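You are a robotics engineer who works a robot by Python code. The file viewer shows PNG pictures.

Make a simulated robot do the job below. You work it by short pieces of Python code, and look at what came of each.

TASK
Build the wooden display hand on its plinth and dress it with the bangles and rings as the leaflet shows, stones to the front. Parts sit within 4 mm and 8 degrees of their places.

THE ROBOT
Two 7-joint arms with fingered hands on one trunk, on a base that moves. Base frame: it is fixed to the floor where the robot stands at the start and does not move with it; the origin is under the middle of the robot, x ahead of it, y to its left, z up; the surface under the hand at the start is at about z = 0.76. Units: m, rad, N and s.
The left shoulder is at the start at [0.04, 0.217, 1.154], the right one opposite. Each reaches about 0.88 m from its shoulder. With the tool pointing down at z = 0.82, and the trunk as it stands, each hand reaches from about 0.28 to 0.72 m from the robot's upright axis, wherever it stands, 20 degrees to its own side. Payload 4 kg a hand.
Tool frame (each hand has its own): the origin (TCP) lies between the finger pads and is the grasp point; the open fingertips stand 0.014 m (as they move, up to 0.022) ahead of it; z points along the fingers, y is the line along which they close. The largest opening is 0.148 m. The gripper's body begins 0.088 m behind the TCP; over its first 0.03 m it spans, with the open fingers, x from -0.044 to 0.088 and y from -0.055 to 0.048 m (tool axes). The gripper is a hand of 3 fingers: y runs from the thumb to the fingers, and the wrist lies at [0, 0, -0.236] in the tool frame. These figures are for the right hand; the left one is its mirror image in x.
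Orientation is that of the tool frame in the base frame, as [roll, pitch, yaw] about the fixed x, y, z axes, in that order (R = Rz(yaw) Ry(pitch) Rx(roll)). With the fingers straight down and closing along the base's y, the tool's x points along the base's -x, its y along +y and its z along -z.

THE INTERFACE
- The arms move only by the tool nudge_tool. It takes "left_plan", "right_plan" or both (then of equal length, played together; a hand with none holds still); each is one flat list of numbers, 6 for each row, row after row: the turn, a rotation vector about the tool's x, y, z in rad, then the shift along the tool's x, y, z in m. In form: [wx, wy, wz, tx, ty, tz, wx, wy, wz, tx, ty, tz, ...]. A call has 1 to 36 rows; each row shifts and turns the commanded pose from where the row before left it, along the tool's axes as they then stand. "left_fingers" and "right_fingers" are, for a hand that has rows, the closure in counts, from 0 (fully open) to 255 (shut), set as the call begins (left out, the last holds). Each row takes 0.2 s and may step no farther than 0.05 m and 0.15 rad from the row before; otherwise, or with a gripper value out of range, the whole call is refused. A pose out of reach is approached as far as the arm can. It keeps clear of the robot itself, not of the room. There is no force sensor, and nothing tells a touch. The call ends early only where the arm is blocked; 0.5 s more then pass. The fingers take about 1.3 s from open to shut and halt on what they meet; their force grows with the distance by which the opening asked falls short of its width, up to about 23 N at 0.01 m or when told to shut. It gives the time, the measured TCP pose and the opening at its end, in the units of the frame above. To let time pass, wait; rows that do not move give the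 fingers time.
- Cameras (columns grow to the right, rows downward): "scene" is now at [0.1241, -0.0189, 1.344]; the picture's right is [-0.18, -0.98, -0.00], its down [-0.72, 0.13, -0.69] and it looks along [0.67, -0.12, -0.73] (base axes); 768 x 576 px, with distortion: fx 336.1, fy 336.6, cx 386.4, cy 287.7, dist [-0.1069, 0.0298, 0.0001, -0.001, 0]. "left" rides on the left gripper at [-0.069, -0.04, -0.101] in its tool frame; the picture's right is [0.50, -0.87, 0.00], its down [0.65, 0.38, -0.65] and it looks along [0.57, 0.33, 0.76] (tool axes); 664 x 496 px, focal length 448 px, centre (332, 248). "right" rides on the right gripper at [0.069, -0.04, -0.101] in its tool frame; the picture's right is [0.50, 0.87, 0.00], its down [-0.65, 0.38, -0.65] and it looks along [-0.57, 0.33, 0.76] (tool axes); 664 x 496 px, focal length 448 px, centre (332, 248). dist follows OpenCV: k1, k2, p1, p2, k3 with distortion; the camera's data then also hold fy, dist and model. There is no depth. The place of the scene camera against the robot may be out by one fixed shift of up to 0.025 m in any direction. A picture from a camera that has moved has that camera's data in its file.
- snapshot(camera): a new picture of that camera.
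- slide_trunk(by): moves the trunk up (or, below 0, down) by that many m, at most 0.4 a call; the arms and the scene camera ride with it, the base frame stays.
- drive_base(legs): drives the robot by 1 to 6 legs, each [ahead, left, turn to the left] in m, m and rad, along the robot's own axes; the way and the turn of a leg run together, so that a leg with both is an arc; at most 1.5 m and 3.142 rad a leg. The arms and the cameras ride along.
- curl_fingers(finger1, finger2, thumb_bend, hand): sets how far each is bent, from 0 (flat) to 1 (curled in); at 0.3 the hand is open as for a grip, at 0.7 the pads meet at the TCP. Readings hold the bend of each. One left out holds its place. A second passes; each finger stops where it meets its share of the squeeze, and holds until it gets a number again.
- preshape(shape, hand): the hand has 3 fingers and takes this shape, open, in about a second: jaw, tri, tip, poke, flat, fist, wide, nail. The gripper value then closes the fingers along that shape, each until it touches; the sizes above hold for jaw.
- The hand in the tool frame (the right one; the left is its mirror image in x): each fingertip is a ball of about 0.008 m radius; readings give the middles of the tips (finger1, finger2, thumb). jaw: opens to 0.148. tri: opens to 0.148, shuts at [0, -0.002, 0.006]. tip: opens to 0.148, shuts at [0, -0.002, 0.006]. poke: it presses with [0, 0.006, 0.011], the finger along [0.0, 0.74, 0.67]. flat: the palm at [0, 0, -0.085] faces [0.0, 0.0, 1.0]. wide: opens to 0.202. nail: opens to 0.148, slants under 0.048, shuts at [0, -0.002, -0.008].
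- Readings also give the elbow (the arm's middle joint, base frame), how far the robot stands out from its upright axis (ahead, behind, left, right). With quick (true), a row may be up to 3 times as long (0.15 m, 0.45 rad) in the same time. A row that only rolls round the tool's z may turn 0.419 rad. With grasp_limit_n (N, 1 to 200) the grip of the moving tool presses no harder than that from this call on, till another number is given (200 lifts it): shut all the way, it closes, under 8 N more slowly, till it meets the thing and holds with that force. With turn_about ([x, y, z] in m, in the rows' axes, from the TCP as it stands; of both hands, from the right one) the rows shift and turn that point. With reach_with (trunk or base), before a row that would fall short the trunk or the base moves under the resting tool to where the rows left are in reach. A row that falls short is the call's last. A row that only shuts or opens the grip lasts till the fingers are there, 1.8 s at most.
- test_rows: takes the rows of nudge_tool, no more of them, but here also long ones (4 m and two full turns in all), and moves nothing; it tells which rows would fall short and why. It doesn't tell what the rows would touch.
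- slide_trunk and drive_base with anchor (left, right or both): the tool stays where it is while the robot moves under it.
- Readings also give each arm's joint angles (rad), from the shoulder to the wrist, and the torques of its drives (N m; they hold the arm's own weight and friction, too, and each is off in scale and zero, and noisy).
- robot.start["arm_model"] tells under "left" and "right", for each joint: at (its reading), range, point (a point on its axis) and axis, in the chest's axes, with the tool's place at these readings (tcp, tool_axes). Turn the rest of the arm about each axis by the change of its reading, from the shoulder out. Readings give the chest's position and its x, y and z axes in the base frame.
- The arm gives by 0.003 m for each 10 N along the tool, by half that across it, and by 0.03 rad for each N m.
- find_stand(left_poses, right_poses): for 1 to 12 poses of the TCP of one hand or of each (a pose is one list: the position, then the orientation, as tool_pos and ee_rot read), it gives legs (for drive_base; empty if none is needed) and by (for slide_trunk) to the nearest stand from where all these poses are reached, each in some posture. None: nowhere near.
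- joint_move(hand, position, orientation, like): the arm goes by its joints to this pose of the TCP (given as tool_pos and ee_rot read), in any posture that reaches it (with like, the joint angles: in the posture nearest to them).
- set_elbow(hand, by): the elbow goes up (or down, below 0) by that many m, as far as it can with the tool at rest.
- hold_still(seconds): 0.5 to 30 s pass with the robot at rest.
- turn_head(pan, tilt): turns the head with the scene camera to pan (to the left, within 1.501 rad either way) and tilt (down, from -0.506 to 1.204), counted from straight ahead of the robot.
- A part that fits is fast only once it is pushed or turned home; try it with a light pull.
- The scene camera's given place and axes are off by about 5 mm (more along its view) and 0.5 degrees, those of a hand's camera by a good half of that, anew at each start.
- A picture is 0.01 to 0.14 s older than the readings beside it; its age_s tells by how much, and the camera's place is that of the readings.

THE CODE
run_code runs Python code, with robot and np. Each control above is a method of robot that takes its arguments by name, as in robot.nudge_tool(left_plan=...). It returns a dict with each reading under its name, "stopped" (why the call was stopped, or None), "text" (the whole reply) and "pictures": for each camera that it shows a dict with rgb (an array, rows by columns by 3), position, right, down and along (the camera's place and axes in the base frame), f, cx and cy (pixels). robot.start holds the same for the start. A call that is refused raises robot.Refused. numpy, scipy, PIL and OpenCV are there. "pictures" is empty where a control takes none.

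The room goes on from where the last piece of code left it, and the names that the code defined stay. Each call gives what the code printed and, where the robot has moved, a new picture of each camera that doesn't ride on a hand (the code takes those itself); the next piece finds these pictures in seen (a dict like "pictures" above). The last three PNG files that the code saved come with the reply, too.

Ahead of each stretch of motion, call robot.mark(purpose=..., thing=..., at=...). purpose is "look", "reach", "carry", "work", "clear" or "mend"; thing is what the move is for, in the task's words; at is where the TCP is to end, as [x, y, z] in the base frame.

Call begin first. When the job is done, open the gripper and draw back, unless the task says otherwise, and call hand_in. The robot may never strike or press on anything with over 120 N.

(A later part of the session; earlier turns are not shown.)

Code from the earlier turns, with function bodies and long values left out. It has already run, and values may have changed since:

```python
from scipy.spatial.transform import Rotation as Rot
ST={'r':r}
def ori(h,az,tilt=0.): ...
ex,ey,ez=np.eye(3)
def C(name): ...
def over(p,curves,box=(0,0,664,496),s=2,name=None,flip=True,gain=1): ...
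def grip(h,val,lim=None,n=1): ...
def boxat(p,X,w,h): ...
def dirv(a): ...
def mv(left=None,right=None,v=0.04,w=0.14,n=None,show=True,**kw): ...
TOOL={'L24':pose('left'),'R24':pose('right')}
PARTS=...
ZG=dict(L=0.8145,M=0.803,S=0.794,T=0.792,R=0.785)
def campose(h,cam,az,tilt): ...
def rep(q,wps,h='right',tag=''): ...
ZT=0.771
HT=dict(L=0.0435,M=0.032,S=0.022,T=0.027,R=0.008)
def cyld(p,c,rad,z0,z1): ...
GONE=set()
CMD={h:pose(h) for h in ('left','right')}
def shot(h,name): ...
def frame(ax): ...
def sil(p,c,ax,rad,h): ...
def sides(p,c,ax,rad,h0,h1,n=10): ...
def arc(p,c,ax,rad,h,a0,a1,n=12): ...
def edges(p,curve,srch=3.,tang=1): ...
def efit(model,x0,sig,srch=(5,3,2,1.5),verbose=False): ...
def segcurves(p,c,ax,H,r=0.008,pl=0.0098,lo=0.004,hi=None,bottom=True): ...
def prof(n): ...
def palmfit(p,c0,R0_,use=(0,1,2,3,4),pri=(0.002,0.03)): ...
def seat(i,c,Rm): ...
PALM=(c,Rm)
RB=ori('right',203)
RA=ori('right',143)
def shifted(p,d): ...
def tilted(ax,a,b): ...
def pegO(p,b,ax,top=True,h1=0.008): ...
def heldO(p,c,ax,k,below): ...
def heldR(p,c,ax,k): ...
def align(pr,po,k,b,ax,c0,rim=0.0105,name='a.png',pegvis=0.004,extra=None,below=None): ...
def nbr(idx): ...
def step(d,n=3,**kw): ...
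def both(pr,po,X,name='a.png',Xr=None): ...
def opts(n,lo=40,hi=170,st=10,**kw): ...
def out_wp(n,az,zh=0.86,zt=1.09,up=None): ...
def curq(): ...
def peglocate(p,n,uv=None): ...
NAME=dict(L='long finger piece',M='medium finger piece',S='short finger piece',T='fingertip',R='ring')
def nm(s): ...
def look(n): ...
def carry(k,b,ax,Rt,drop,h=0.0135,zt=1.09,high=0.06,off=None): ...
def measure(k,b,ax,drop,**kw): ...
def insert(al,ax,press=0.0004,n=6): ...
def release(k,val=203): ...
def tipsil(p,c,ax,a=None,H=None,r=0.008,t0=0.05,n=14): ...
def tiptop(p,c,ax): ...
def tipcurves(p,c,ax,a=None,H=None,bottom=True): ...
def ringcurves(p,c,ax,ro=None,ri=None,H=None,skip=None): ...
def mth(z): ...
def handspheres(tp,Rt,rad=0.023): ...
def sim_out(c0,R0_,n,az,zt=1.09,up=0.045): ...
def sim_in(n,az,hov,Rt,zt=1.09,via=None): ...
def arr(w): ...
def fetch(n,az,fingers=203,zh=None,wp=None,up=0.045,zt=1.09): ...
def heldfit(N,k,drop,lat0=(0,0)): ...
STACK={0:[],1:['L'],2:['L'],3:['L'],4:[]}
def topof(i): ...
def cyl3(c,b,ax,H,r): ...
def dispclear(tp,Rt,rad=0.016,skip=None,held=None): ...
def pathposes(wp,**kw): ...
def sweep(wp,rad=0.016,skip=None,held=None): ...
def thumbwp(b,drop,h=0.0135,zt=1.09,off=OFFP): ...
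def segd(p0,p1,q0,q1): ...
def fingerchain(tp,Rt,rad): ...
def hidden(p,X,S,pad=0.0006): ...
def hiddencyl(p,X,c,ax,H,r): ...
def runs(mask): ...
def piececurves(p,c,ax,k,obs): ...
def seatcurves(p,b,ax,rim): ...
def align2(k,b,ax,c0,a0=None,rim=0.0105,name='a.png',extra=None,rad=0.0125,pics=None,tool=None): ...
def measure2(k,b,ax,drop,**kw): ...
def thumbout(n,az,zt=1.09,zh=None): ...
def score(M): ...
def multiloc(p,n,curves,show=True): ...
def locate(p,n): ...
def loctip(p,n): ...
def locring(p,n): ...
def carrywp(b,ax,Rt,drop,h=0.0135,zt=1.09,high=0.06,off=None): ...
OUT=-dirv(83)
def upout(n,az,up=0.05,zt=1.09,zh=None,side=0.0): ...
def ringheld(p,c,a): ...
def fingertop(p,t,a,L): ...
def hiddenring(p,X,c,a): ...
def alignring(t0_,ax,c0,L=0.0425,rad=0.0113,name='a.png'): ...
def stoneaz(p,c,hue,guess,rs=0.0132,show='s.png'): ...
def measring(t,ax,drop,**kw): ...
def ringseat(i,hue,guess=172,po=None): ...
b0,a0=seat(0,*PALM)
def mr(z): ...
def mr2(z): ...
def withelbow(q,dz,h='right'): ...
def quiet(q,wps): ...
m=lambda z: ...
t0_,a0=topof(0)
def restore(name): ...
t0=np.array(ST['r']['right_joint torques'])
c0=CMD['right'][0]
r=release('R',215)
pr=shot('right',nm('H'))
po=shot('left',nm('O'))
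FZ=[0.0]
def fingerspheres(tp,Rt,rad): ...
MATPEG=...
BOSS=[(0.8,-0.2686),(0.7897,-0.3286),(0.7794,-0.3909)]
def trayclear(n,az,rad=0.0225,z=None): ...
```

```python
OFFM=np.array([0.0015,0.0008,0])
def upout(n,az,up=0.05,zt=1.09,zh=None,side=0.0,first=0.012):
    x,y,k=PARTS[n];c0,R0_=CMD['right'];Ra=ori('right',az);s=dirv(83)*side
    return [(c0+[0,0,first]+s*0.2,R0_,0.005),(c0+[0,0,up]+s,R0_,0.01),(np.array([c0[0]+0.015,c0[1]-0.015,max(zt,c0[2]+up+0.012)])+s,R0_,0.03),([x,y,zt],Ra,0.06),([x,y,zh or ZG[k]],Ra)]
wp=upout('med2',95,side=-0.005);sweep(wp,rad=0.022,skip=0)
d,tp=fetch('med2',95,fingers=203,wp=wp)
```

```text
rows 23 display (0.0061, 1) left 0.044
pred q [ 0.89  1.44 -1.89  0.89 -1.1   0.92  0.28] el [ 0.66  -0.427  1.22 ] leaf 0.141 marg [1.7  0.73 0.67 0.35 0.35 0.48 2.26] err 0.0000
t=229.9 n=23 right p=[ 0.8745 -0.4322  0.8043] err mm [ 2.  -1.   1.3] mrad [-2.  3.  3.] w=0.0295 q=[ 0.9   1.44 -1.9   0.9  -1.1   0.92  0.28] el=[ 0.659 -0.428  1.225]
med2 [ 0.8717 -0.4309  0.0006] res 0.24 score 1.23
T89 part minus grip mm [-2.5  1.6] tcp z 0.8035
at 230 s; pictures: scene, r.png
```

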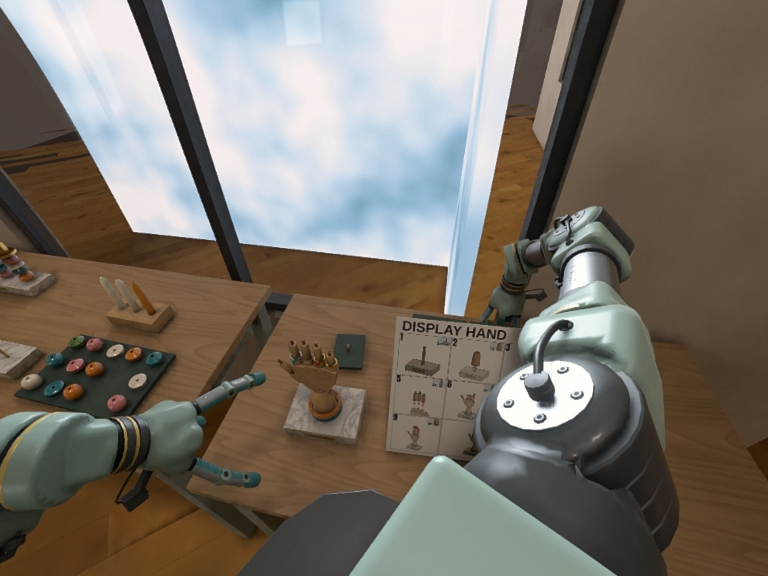

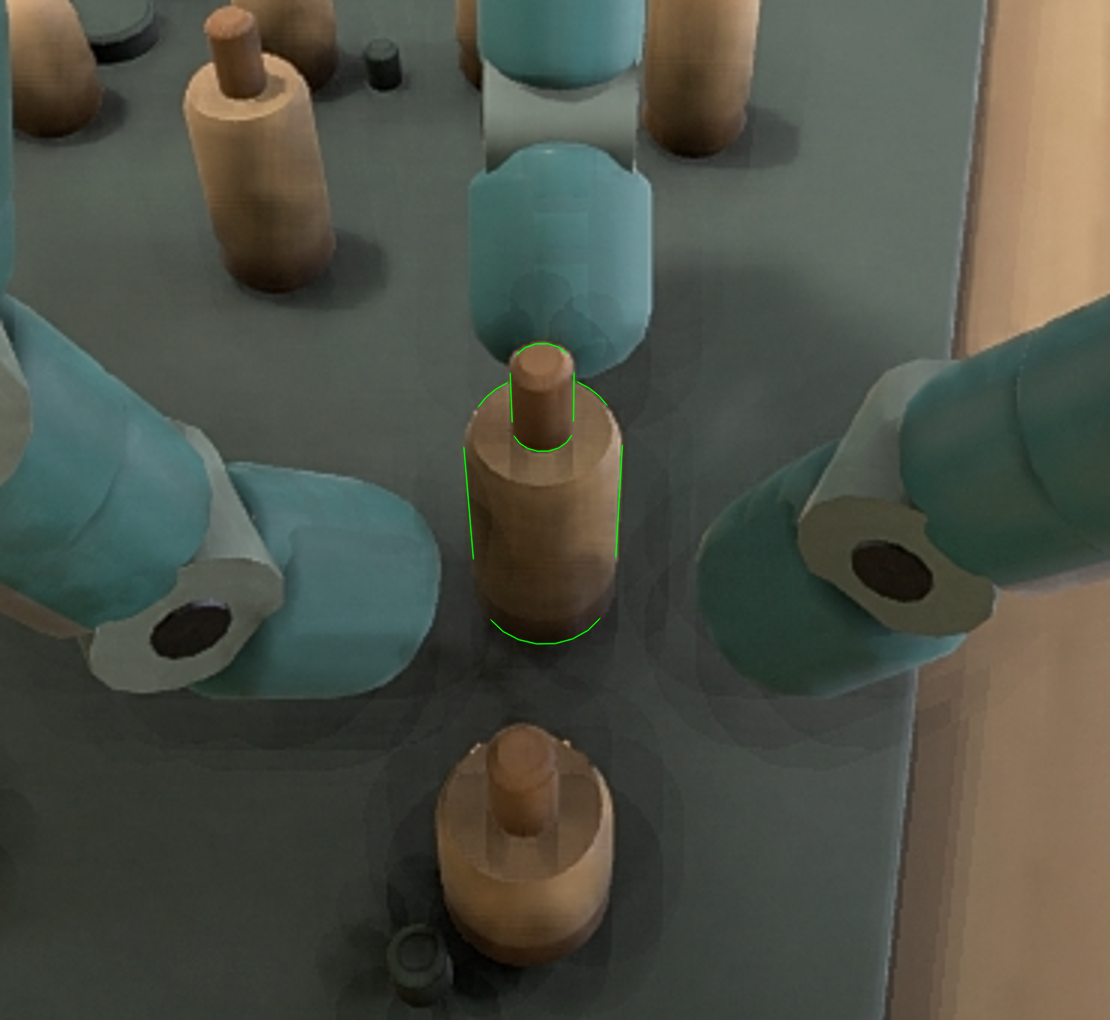

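```python
p=C('T89');z,_=locate(p,'short');print(PARTS['short'])
m=lambda z:[(p,cv) for cv in segcurves(p,np.array([z[0],z[1],ZT]),ez,z[2],lo=0.008)]
z,e=efit(m,[z[0],z[1],0.0202],[0.003,0.003,0.002],srch=(3,2,1.5));print('short',z,e)
def centre(d,az,dz=0,bias=0.0009):
    e=np.array([d[0],d[1],0])-dirv(az)*bias;print('correction',np.round(e*1000,1));return step(e+[0,0,dz],n=1)
r=centre(d,95,-0.002)
r=grip('right',255,10);N=nm('T');shot('right',N);hb,ha=heldfit(N,'M',0.028)
```

```text
short [ 0.8732 -0.4654  0.0009] res 0.29 score 1.07
(0.8738, -0.4652, 'S')
short [ 0.8732 -0.4653  0.021 ] 0.3382209106694854
correction [-2.4  0.8  0. ]
t=230.5 n=1 right p=[ 0.871  -0.4313  0.8001] err mm [ 0.9 -0.9 -0.9] mrad [-0.  2.  3.] w=0.0295 q=[ 0.89  1.44 -1.9   0.91 -1.1   0.9   0.29] el=[ 0.657 -0.43   1.227]
t 231.8 None right p [0.8708, -0.4313, 0.7999] w 0.0116 [[0.0117, 0.0053, 0.0062], [-0.0109, 0.0063, 0.0056], [0.0005, -0.0134, 0.0053]]
held bottom (tool) mm [-0.8  0.6 28.5] tilt [-0.5  2.5] res 0.22
at 232 s; pictures: scene, r.png
```

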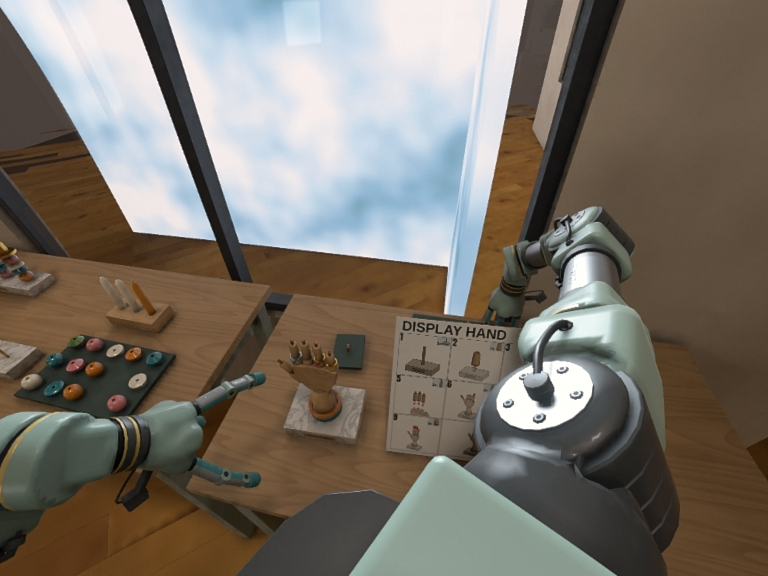

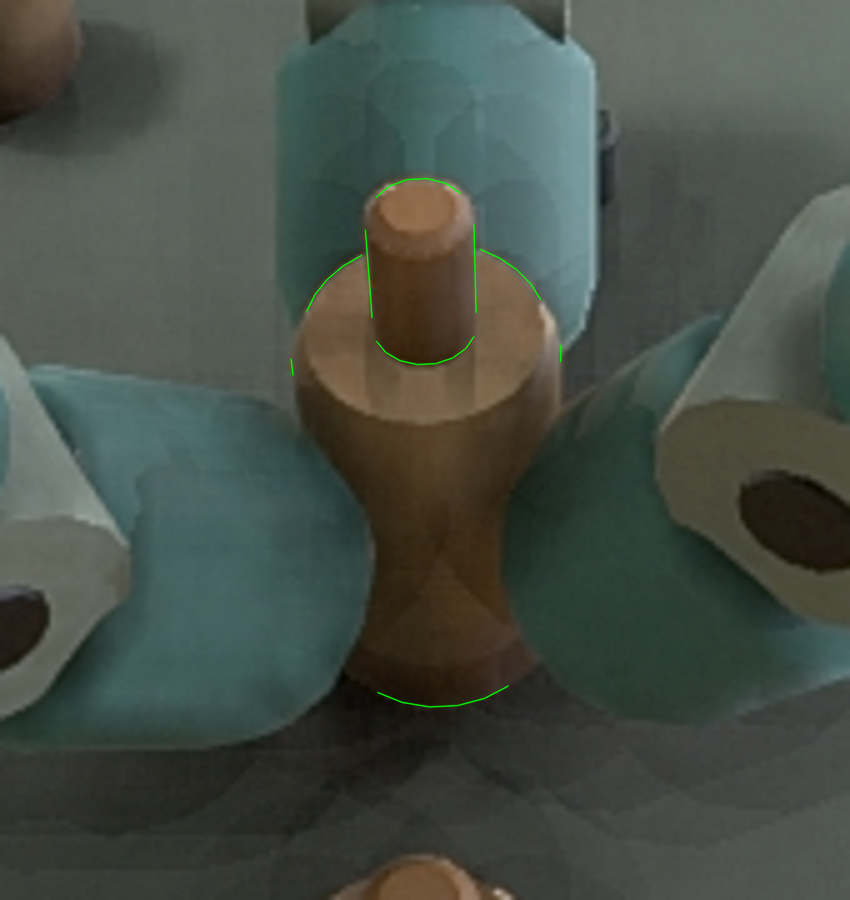

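```python
HT['S']=0.0205;PARTS['short']=(0.8733,-0.465,'S');OFFP=np.array([0.0002,0.0004,0]);OFFM=np.array([-0.001,0.0008,0]);ZG['M']=0.802
def place(n,i,Rt,drop,side=0.0,high=0.055,h=0.0135,go=True,off=None):
    k=PARTS[n][2];GONE.add(n);t,a=topof(i);s=dirv(83)*side
    wp=carrywp(t,a,Rt,drop,h=h,high=high,off=(OFFP if off is None else off)+s*0.15);wp[2]=(wp[2][0]+s,)+wp[2][1:]
    sweep(wp,rad=0.013,skip=i,held=drop);rep(curq(),wp,tag='pred')
    if not go: return
    robot.mark(purpose="carry", thing=NAME[k], at=[float(v) for v in t+a*drop])
    mv(right=wp);return measure2(k,t,a,drop,rim=0.0074 if STACK[i] else 0.0105)
al=place('med2',1,RA,0.026)
```

```text
rows 24 display (0.0123, 2) left 0.050
pred q [ 1.19  0.99 -1.01  2.08 -2.55  2.41  0.63] el [ 0.703 -0.261  1.211] leaf 0.141 marg [1.62 0.74 0.66 0.42 0.31 0.34 2.37] err 0.0000
t=237.8 n=24 right p=[ 0.6338 -0.0038  1.0587] err mm [ 0.8  0.1 -0.2] mrad [ 6.  2. -2.] w=0.0116 q=[ 1.27  1.02 -1.1   2.1  -2.45  2.31  0.72] el=[ 0.705 -0.271  1.226]
offset mm [ 0.83  0.16 -0.  ] bottom over seat 14.7 tilt deg [-2.  -0.5 -0. ] seat shift [ 0.2 -0.  -0.3] cam [0.6 0.1 2.4] res 0.25
drop 0.0251 cmd offset [-0.6  0.2 -1.2]
at 238 s; pictures: scene, a.png
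```

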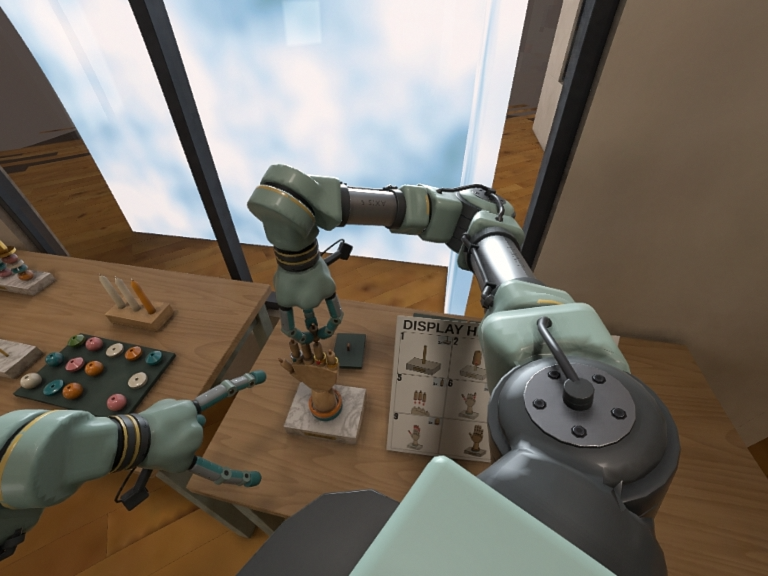

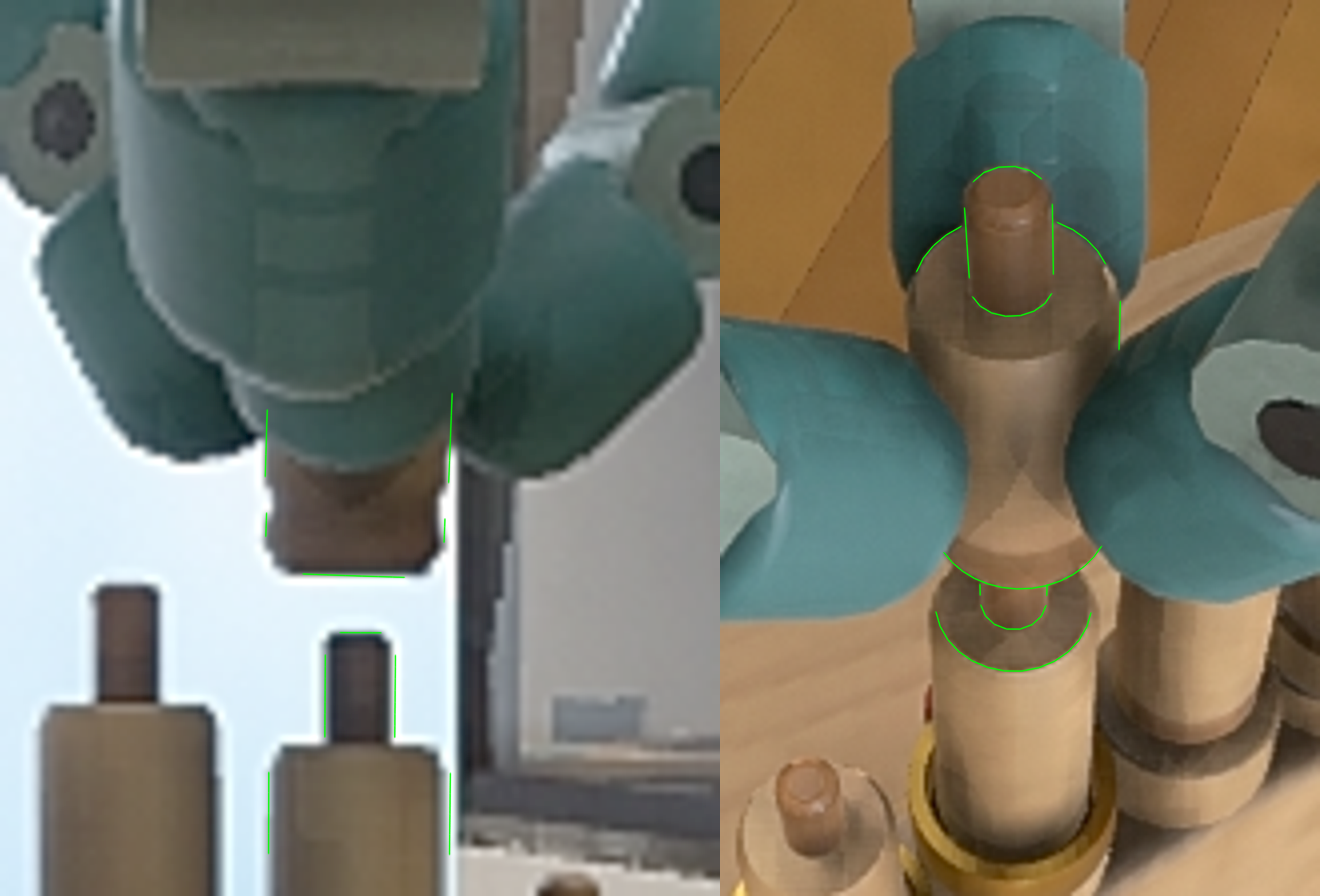

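```python
t,a=topof(1);r=insert(al,a,press=0.0005)
```

```text
t=239.2 n=6 right p=[ 0.6317 -0.0035  1.0445] err mm [-0.4  0.4  0.8] mrad [ 6.  2. -2.] w=0.0117 q=[ 1.23  1.02 -1.1   2.11 -2.46  2.27  0.74] el=[ 0.703 -0.27   1.217]
dtorque [-0.8 -0.8 -1.   0.1 -0.1  0.  -0. ]
at 239 s; pictures: scene, a.png
```

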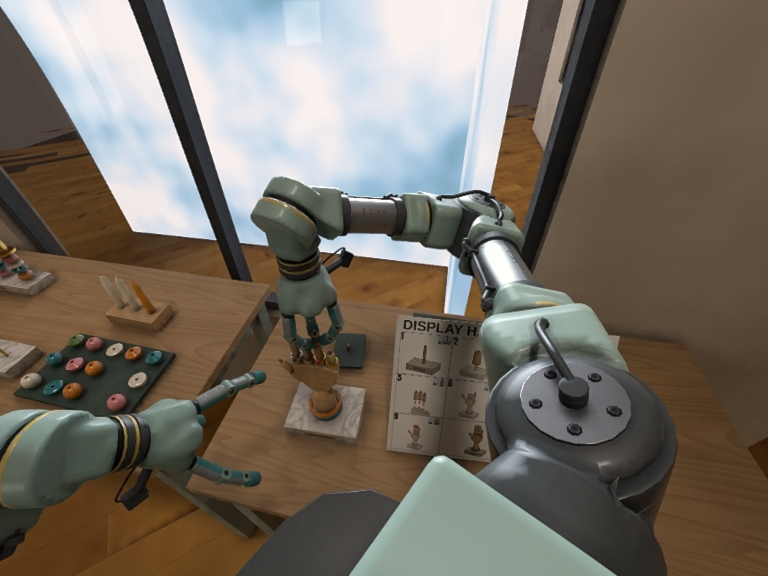

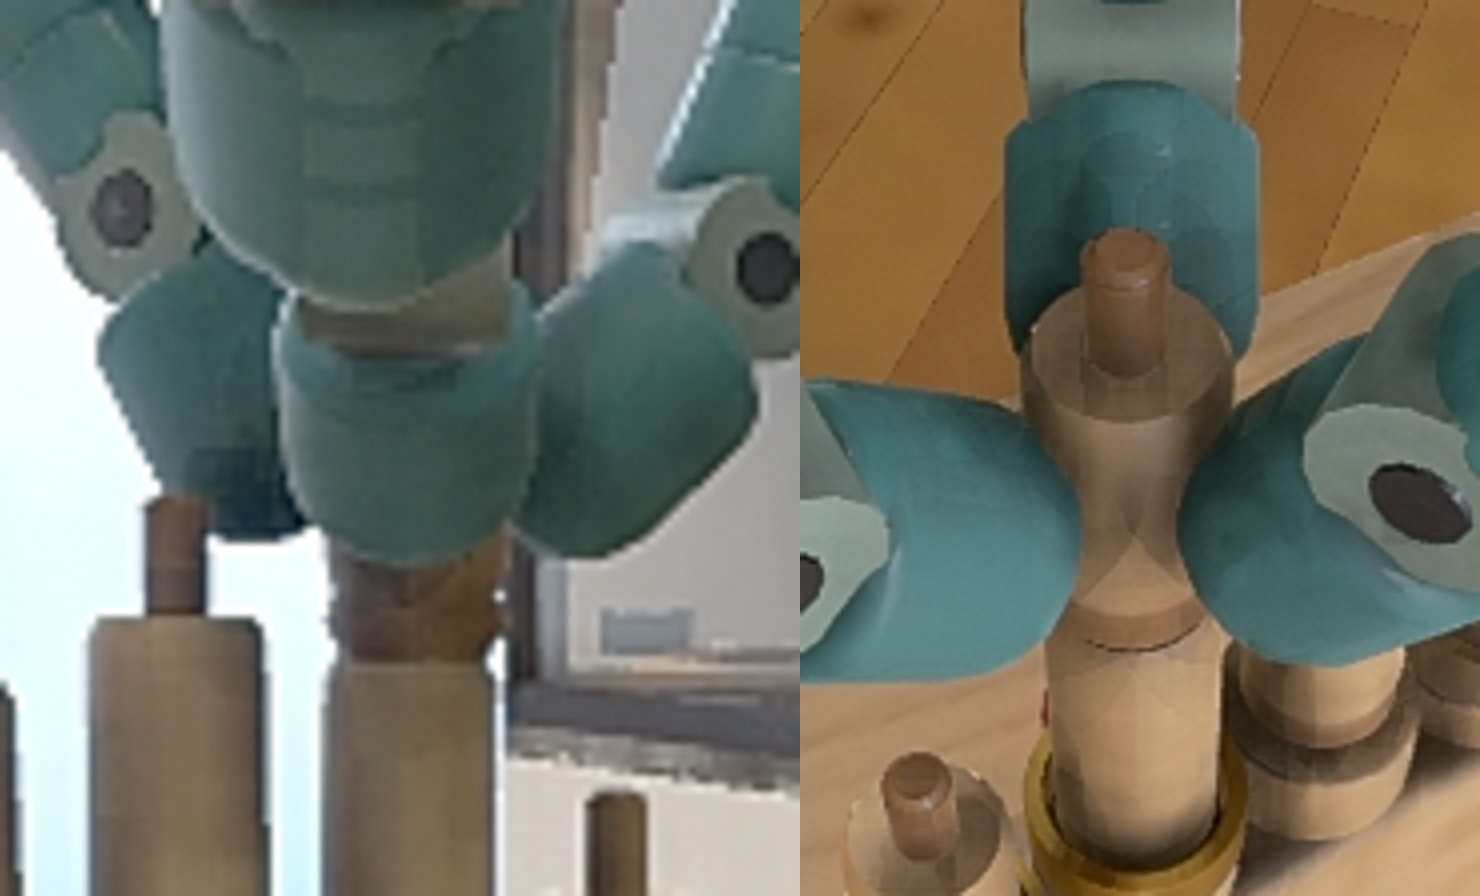

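```python
r=release('M',205);STACK[1].append('M')
pr=shot('right',nm('H'));po=shot('left',nm('O'));both(pr,po,t+a*0.018)
wp=upout('med3',102,up=0.045);sweep(wp,rad=0.022,skip=1)
d,tp=fetch('med3',102,fingers=203,wp=wp)
```

```text
t 240.3 None right p [0.6311, -0.0049, 1.0424] w 0.0286 [[0.0185, 0.0111, 0.0059], [-0.0192, 0.0109, 0.0058], [-0.0001, -0.0234, 0.0061]]
rows 22 display (0.0137, 2) left 0.043
pred q [ 0.83  1.36 -1.58  0.95 -1.49  1.04  0.42] el [ 0.669 -0.402  1.204] leaf 0.137 marg [1.59 0.91 0.98 0.41 0.4  0.48 2.26] err 0.0000
t=245.3 n=22 right p=[ 0.8864 -0.3448  0.8012] err mm [ 0.9  0.2 -0.8] mrad [1. 0. 4.] w=0.0300 q=[ 0.8   1.37 -1.56  0.97 -1.49  1.03  0.44] el=[ 0.665 -0.405  1.209]
med3 [ 0.8867 -0.3457  0.0005] res 0.39 score 0.99
T97 part minus grip mm [0.7 0.3] tcp z 0.8013
at 245 s; pictures: scene, a.png, r.png
```

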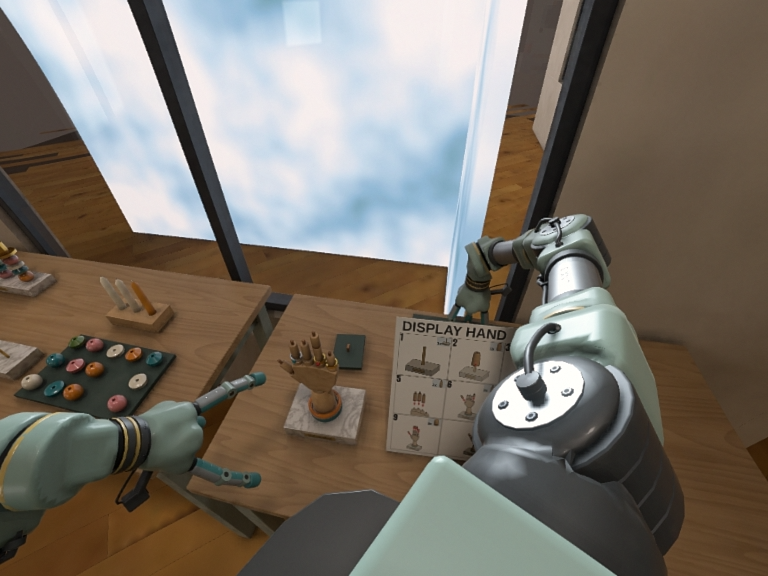

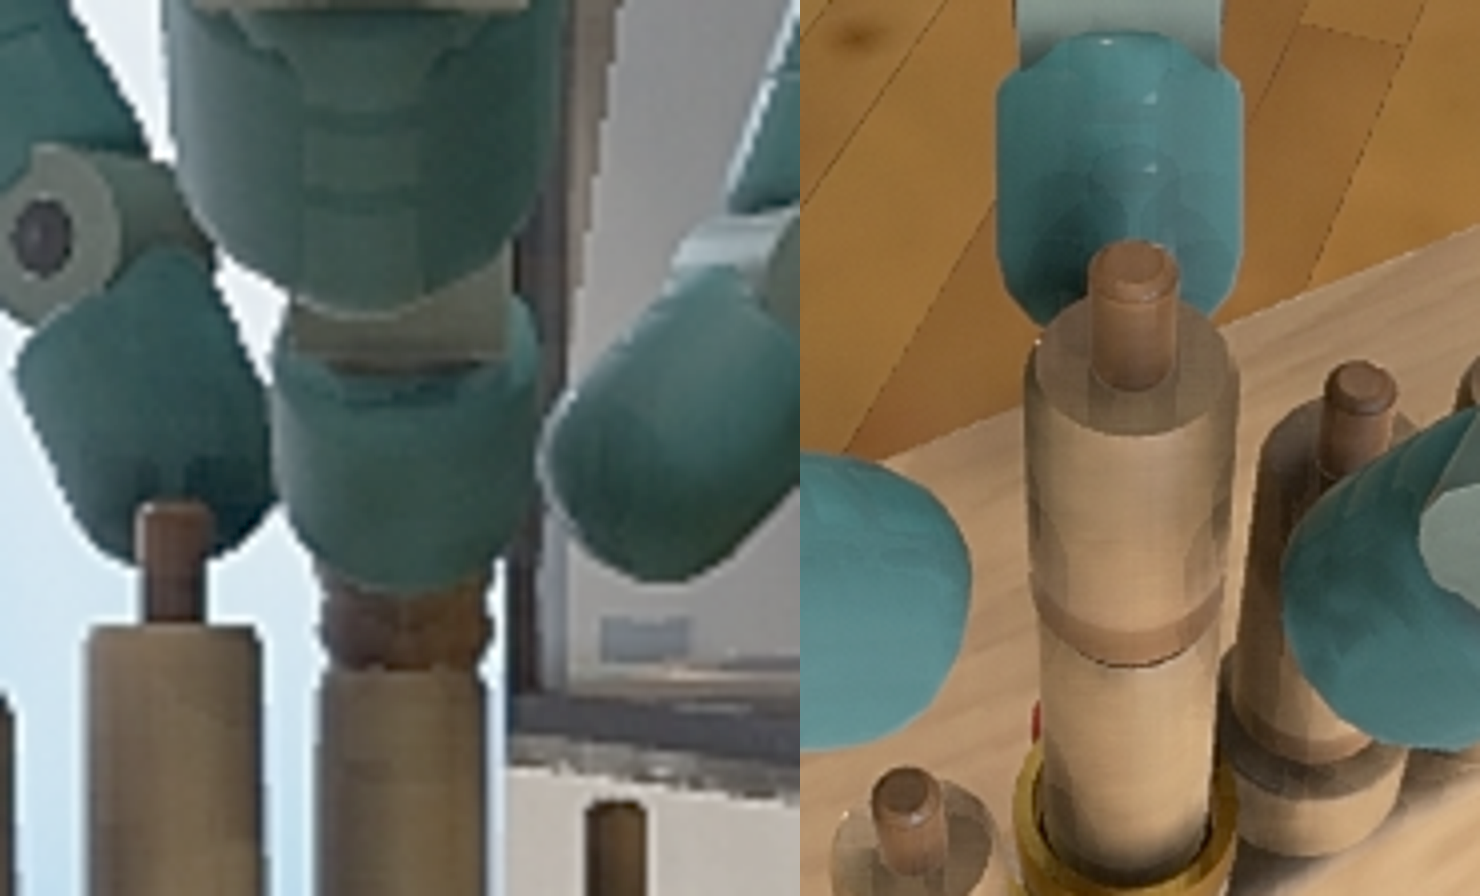

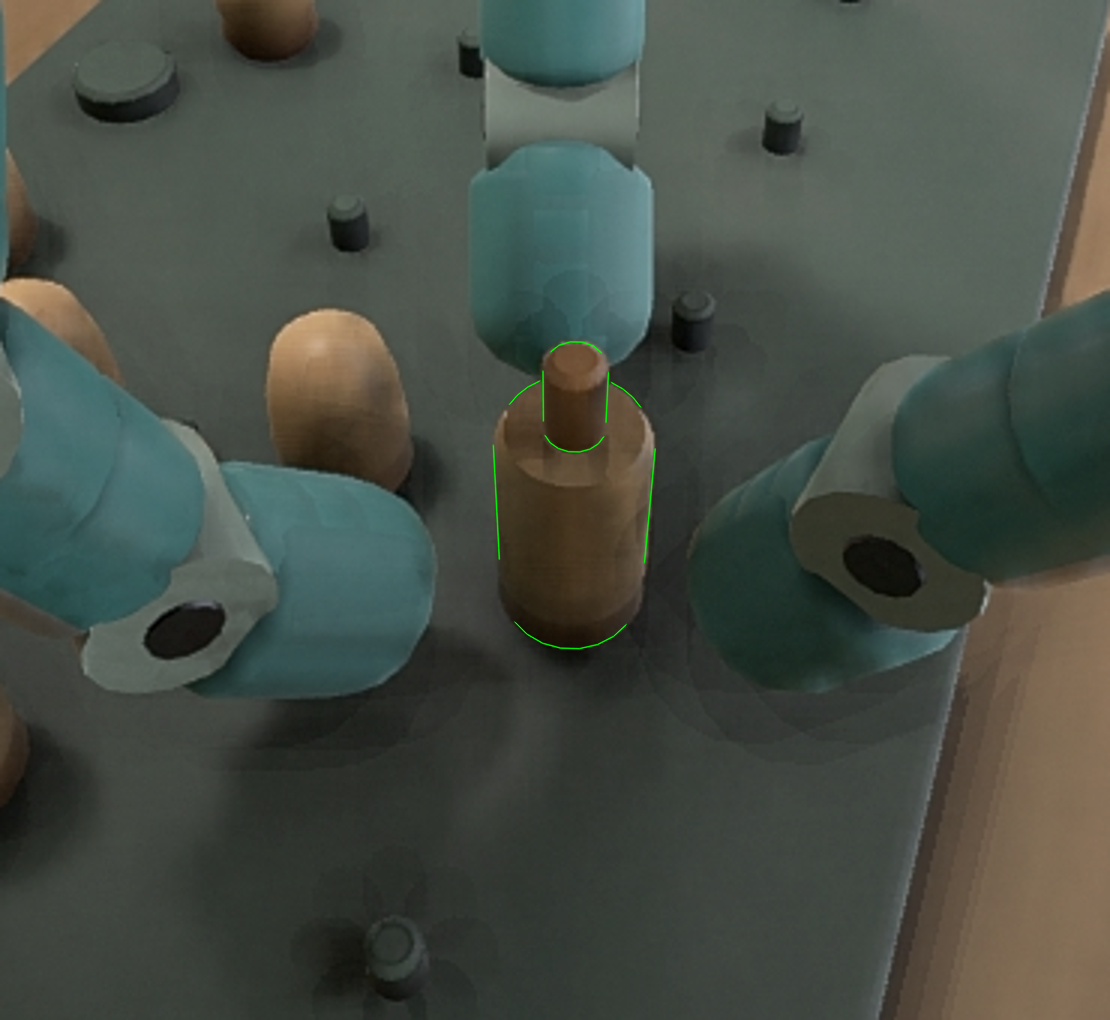

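```python
r=grip('right',255,10);N=nm('T');shot('right',N);hb,ha=heldfit(N,'M',0.029)
OFFP=np.array([-0.0004,0.0002,0])
place('med3',2,RB,0.0265,side=0.006,go=False)
```

```text
t 247.8 None right p [0.8857, -0.3449, 0.8024] w 0.0119 [[0.012, 0.0067, 0.0049], [-0.0112, 0.0064, 0.0047], [0.0002, -0.0116, 0.0055]]
held bottom (tool) mm [-1.3  0.7 30.1] tilt [-0.2 -2.5] res 0.29
rows 24 display (0.005, 1) left 0.067
pred q [ 1.32  0.96 -1.17  2.02 -2.44  2.28 -0.33] el [ 0.706 -0.244  1.234] leaf 0.139 marg [1.5  0.92 1.   0.5  0.42 0.46 2.52] err 0.0000
at 248 s; pictures: scene, r.png
```

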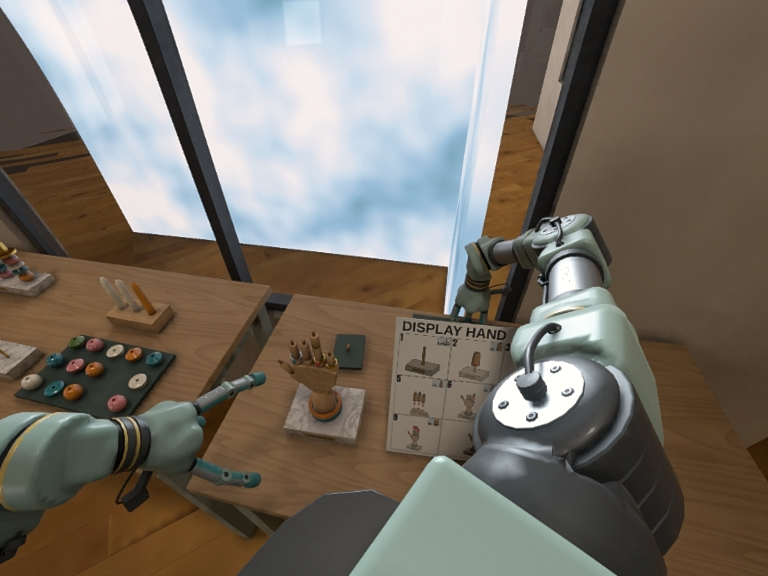

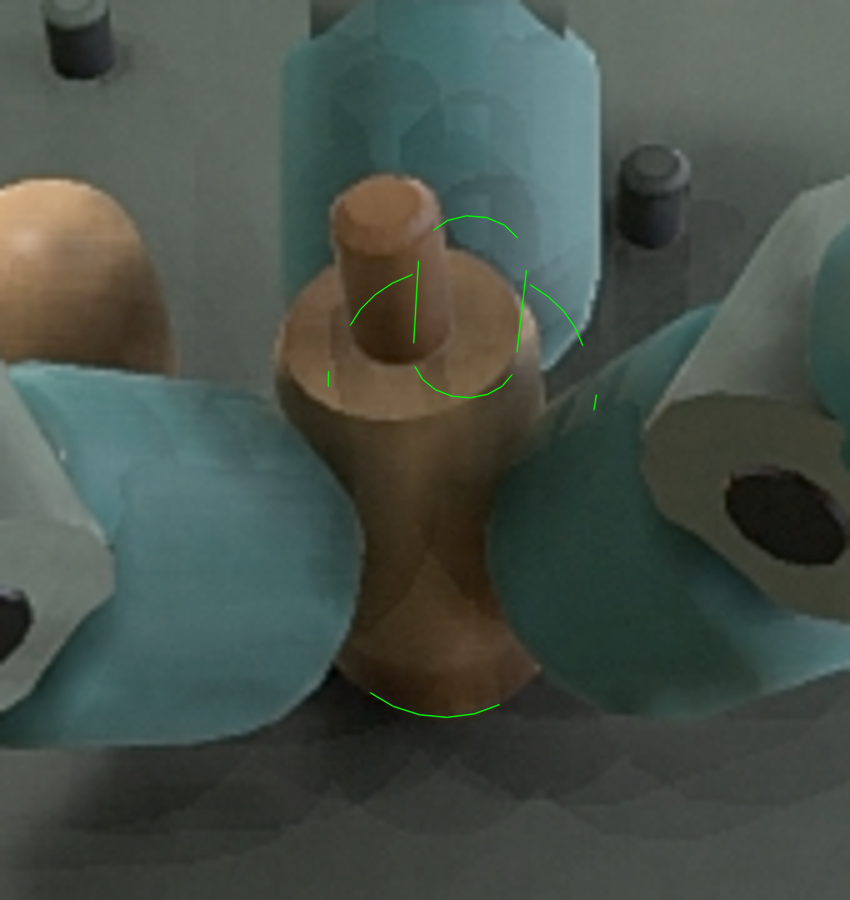

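```python
def heldfit(N,k,drop):
    p=C(N);tp,Rt=TOOL[N];best=None;L=np.array([0.5,0.866]);V=np.array([-0.866,0.5])
    for tl in (-0.08,-0.04,0,0.04,0.08):
      for dl in (-0.0008,0.0008):
       for dz in (-0.002,0.001):
        t0=L*tl;g=L*dl+V*0.001-t0*(drop-0.007)
        m=lambda z:[(p,cv) for cv in heldR(p,tp+Rt@(np.array([g[0],g[1],drop+dz])+z[:3]),Rt@np.array([t0[0]+z[3],t0[1]+z[4],-1])/np.linalg.norm([t0[0]+z[3],t0[1]+z[4],1]),k)]
        z,e=efit(m,np.zeros(5),[0.0008,0.0008,0.001,0.02,0.02],srch=(3,1.5));sc=score(m(z))
        if best is None or sc>best[0]: best=(sc,np.array([g[0],g[1],drop+dz])+z[:3],np.array([t0[0]+z[3],t0[1]+z[4],-1]),[cv for _,cv in m(z)])
    print('held bottom (tool) mm',np.round(best[1]*1000,1),'tilt across %.1f along %.1f'%(np.degrees(best[2][:2]@L),np.degrees(best[2][:2]@V)),'score %.2f'%best[0])
    over(p,[(c_,1) for c_ in best[3]],(250,190,420,370),5,'r.png',gain=1.3);return best[1],best[2]/np.linalg.norm(best[2])
hb,ha=heldfit(N,'M',0.029)
```

```text
held bottom (tool) mm [-0.3 -0.4 28.3] tilt across 5.5 along 3.4 score 1.05
at 248 s; pictures: r.png
```

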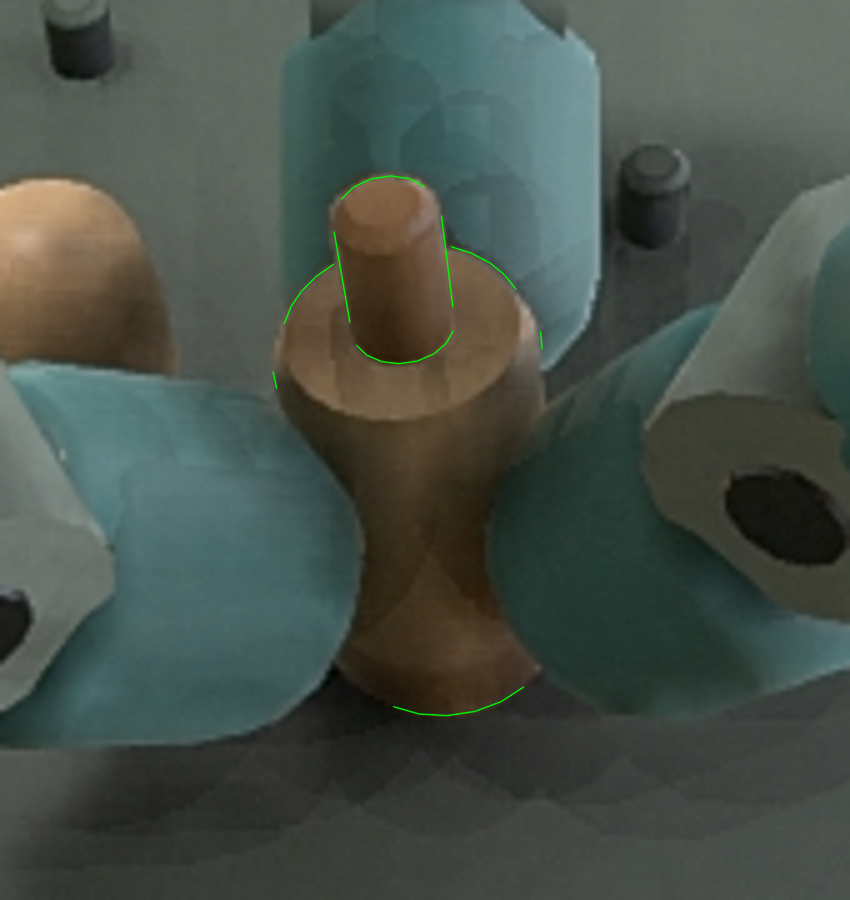

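```python
Lt=np.array([0.5,0.866,0]);Vt=np.array([-0.866,0.5,0])
def upright(Rt,ha,ax):
    a=Rt@ha;v=np.cross(a,ax);return Rot.from_rotvec(v/np.linalg.norm(v)*np.arcsin(np.linalg.norm(v))).as_matrix()@Rt
def place(n,i,Rt,drop,side=0.0,high=0.055,h=0.0135,go=True,hb=None,left=None):
    "hb: bottom of the piece across the tool axis (tool frame)"
    k=PARTS[n][2];GONE.add(n);t,a=topof(i);s=dirv(83)*side;hb=np.zeros(3) if hb is None else np.array([hb[0],hb[1],0])
    c0,R0_=CMD['right'];hov=t+a*h-Rt@(hb+[0,0,drop])+OFFP+s*0.15;zt=1.09
    via=hov+a*high+s;via[2]=max(via[2],zt)
    wp=[(c0+[0,0,0.06],R0_,0.01),([c0[0],c0[1],zt],R0_,0.06),(via,Rt,0.025),(hov,Rt)]
    sweep(wp,rad=0.013,skip=i,held=drop);rep(curq(),wp,tag='pred');print('seated clearance',dispclear(hov-a*h-OFFP-s*0.15,Rt,0.013,i),dispclear(hov-a*h-OFFP-s*0.15,Rt,0.022,i))
    if not go: return
    robot.mark(purpose="carry", thing=NAME[k], at=[float(v) for v in hov-a*h])
    mv(right=wp,left=left);return measure3(k,t,a,drop,hb,rim=0.0074 if STACK[i] else 0.0105)
def measure3(k,b,ax,drop,hb,**kw):
    N=nm('H');pr=shot('right',N);po=shot('left',nm('O'));tp,Rt=TOOL[N];ST['pics']=(pr,po);ST['tool']=(tp,Rt)
    al=align2(k,b,ax,tp+Rt@(hb+[0,0,drop]),**kw);print('drop %.4f'%((al['c']-tp)@Rt[:,2]),'cmd offset',np.round((CMD['right'][0]-al['lat']-ax*al['h']+Rt@(hb+[0,0,drop])-b)*1000,1));return al
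ha_=np.array([0,0,-1.])+Lt*np.radians(5.2)+Vt*np.radians(1.0);ha_/=np.linalg.norm(ha_)
t,a=topof(2);Rt=upright(RB,ha_,a);print(-Rt[:,2])
al=place('med3',2,Rt,0.0262,side=0.005,hb=-Lt*0.0005)
```

```text
[-0.0131  0.0801  0.9967]
rows 24 display (0.006, 1) left 0.065
pred q [ 1.36  0.91 -1.21  1.97 -2.51  2.4  -0.4 ] el [ 0.705 -0.224  1.237] leaf 0.139 marg [1.47 0.92 1.   0.55 0.35 0.36 2.52] err 0.0000
seated clearance (0.0027, 1) (0.0041, 3)
t=253.6 n=24 right p=[0.6353 0.0216 1.0635] err mm [0.3 1.4 0.4] mrad [ 4.  1. -7.] w=0.0119 q=[ 1.42  0.93 -1.3   1.99 -2.41  2.29 -0.31] el=[ 0.708 -0.227  1.252]
offset mm [0.77 1.87 0.01] bottom over seat 14.8 tilt deg [-1.9  0.3 -0. ] seat shift [ 0.3 -0.4 -0.2] cam [ 1.2 -0.   2.2] res 0.31
drop 0.0257 cmd offset [-1.1 -0.8 -1.3]
at 254 s; pictures: scene, a.png
```

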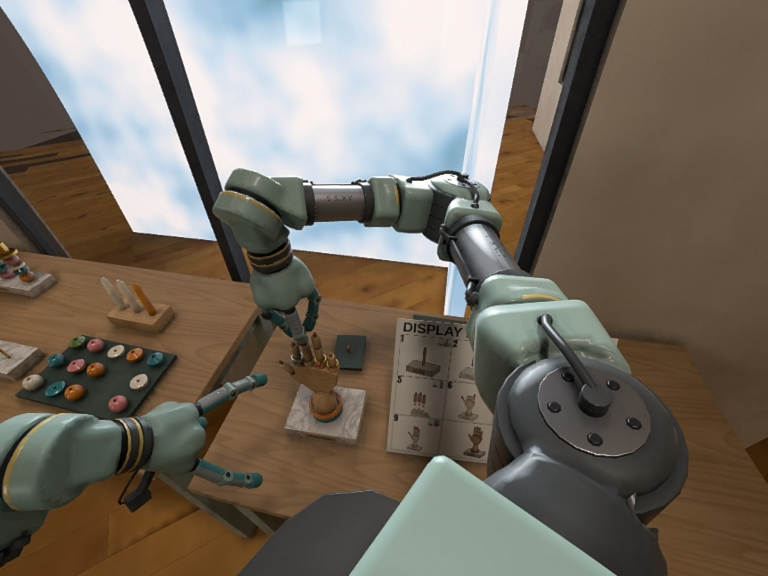

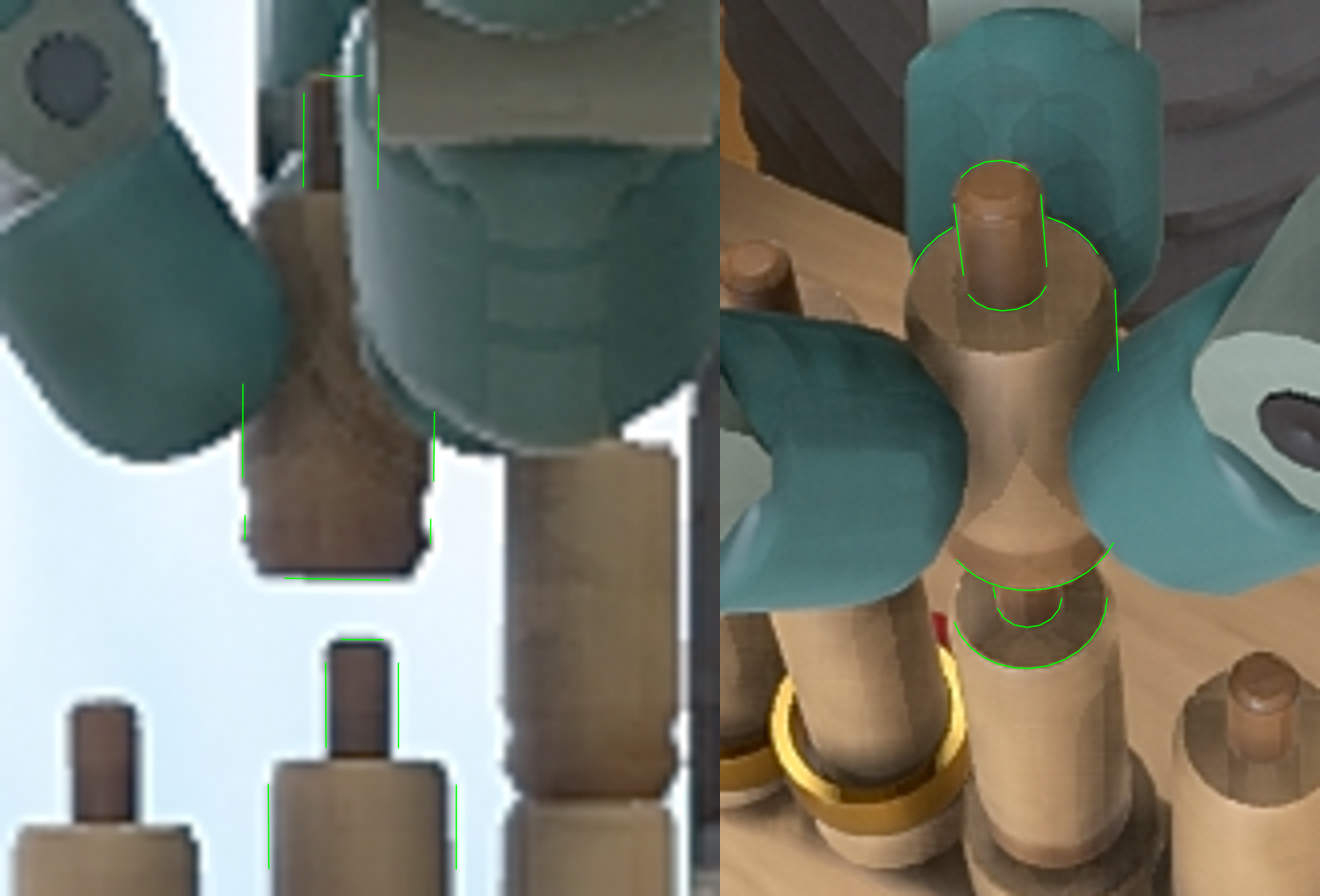

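```python
r=insert(al,a,press=0.0005)
```

```text
t=255.2 n=6 right p=[0.6349 0.0197 1.0496] err mm [0.8 1.2 1.8] mrad [ 4.  1. -7.] w=0.0120 q=[ 1.38  0.94 -1.3   2.   -2.42  2.26 -0.29] el=[ 0.706 -0.232  1.247]
dtorque [-1.2  0.  -0.3  0.8  0.1  0.   0.1]
at 255 s; pictures: scene, a.png
```

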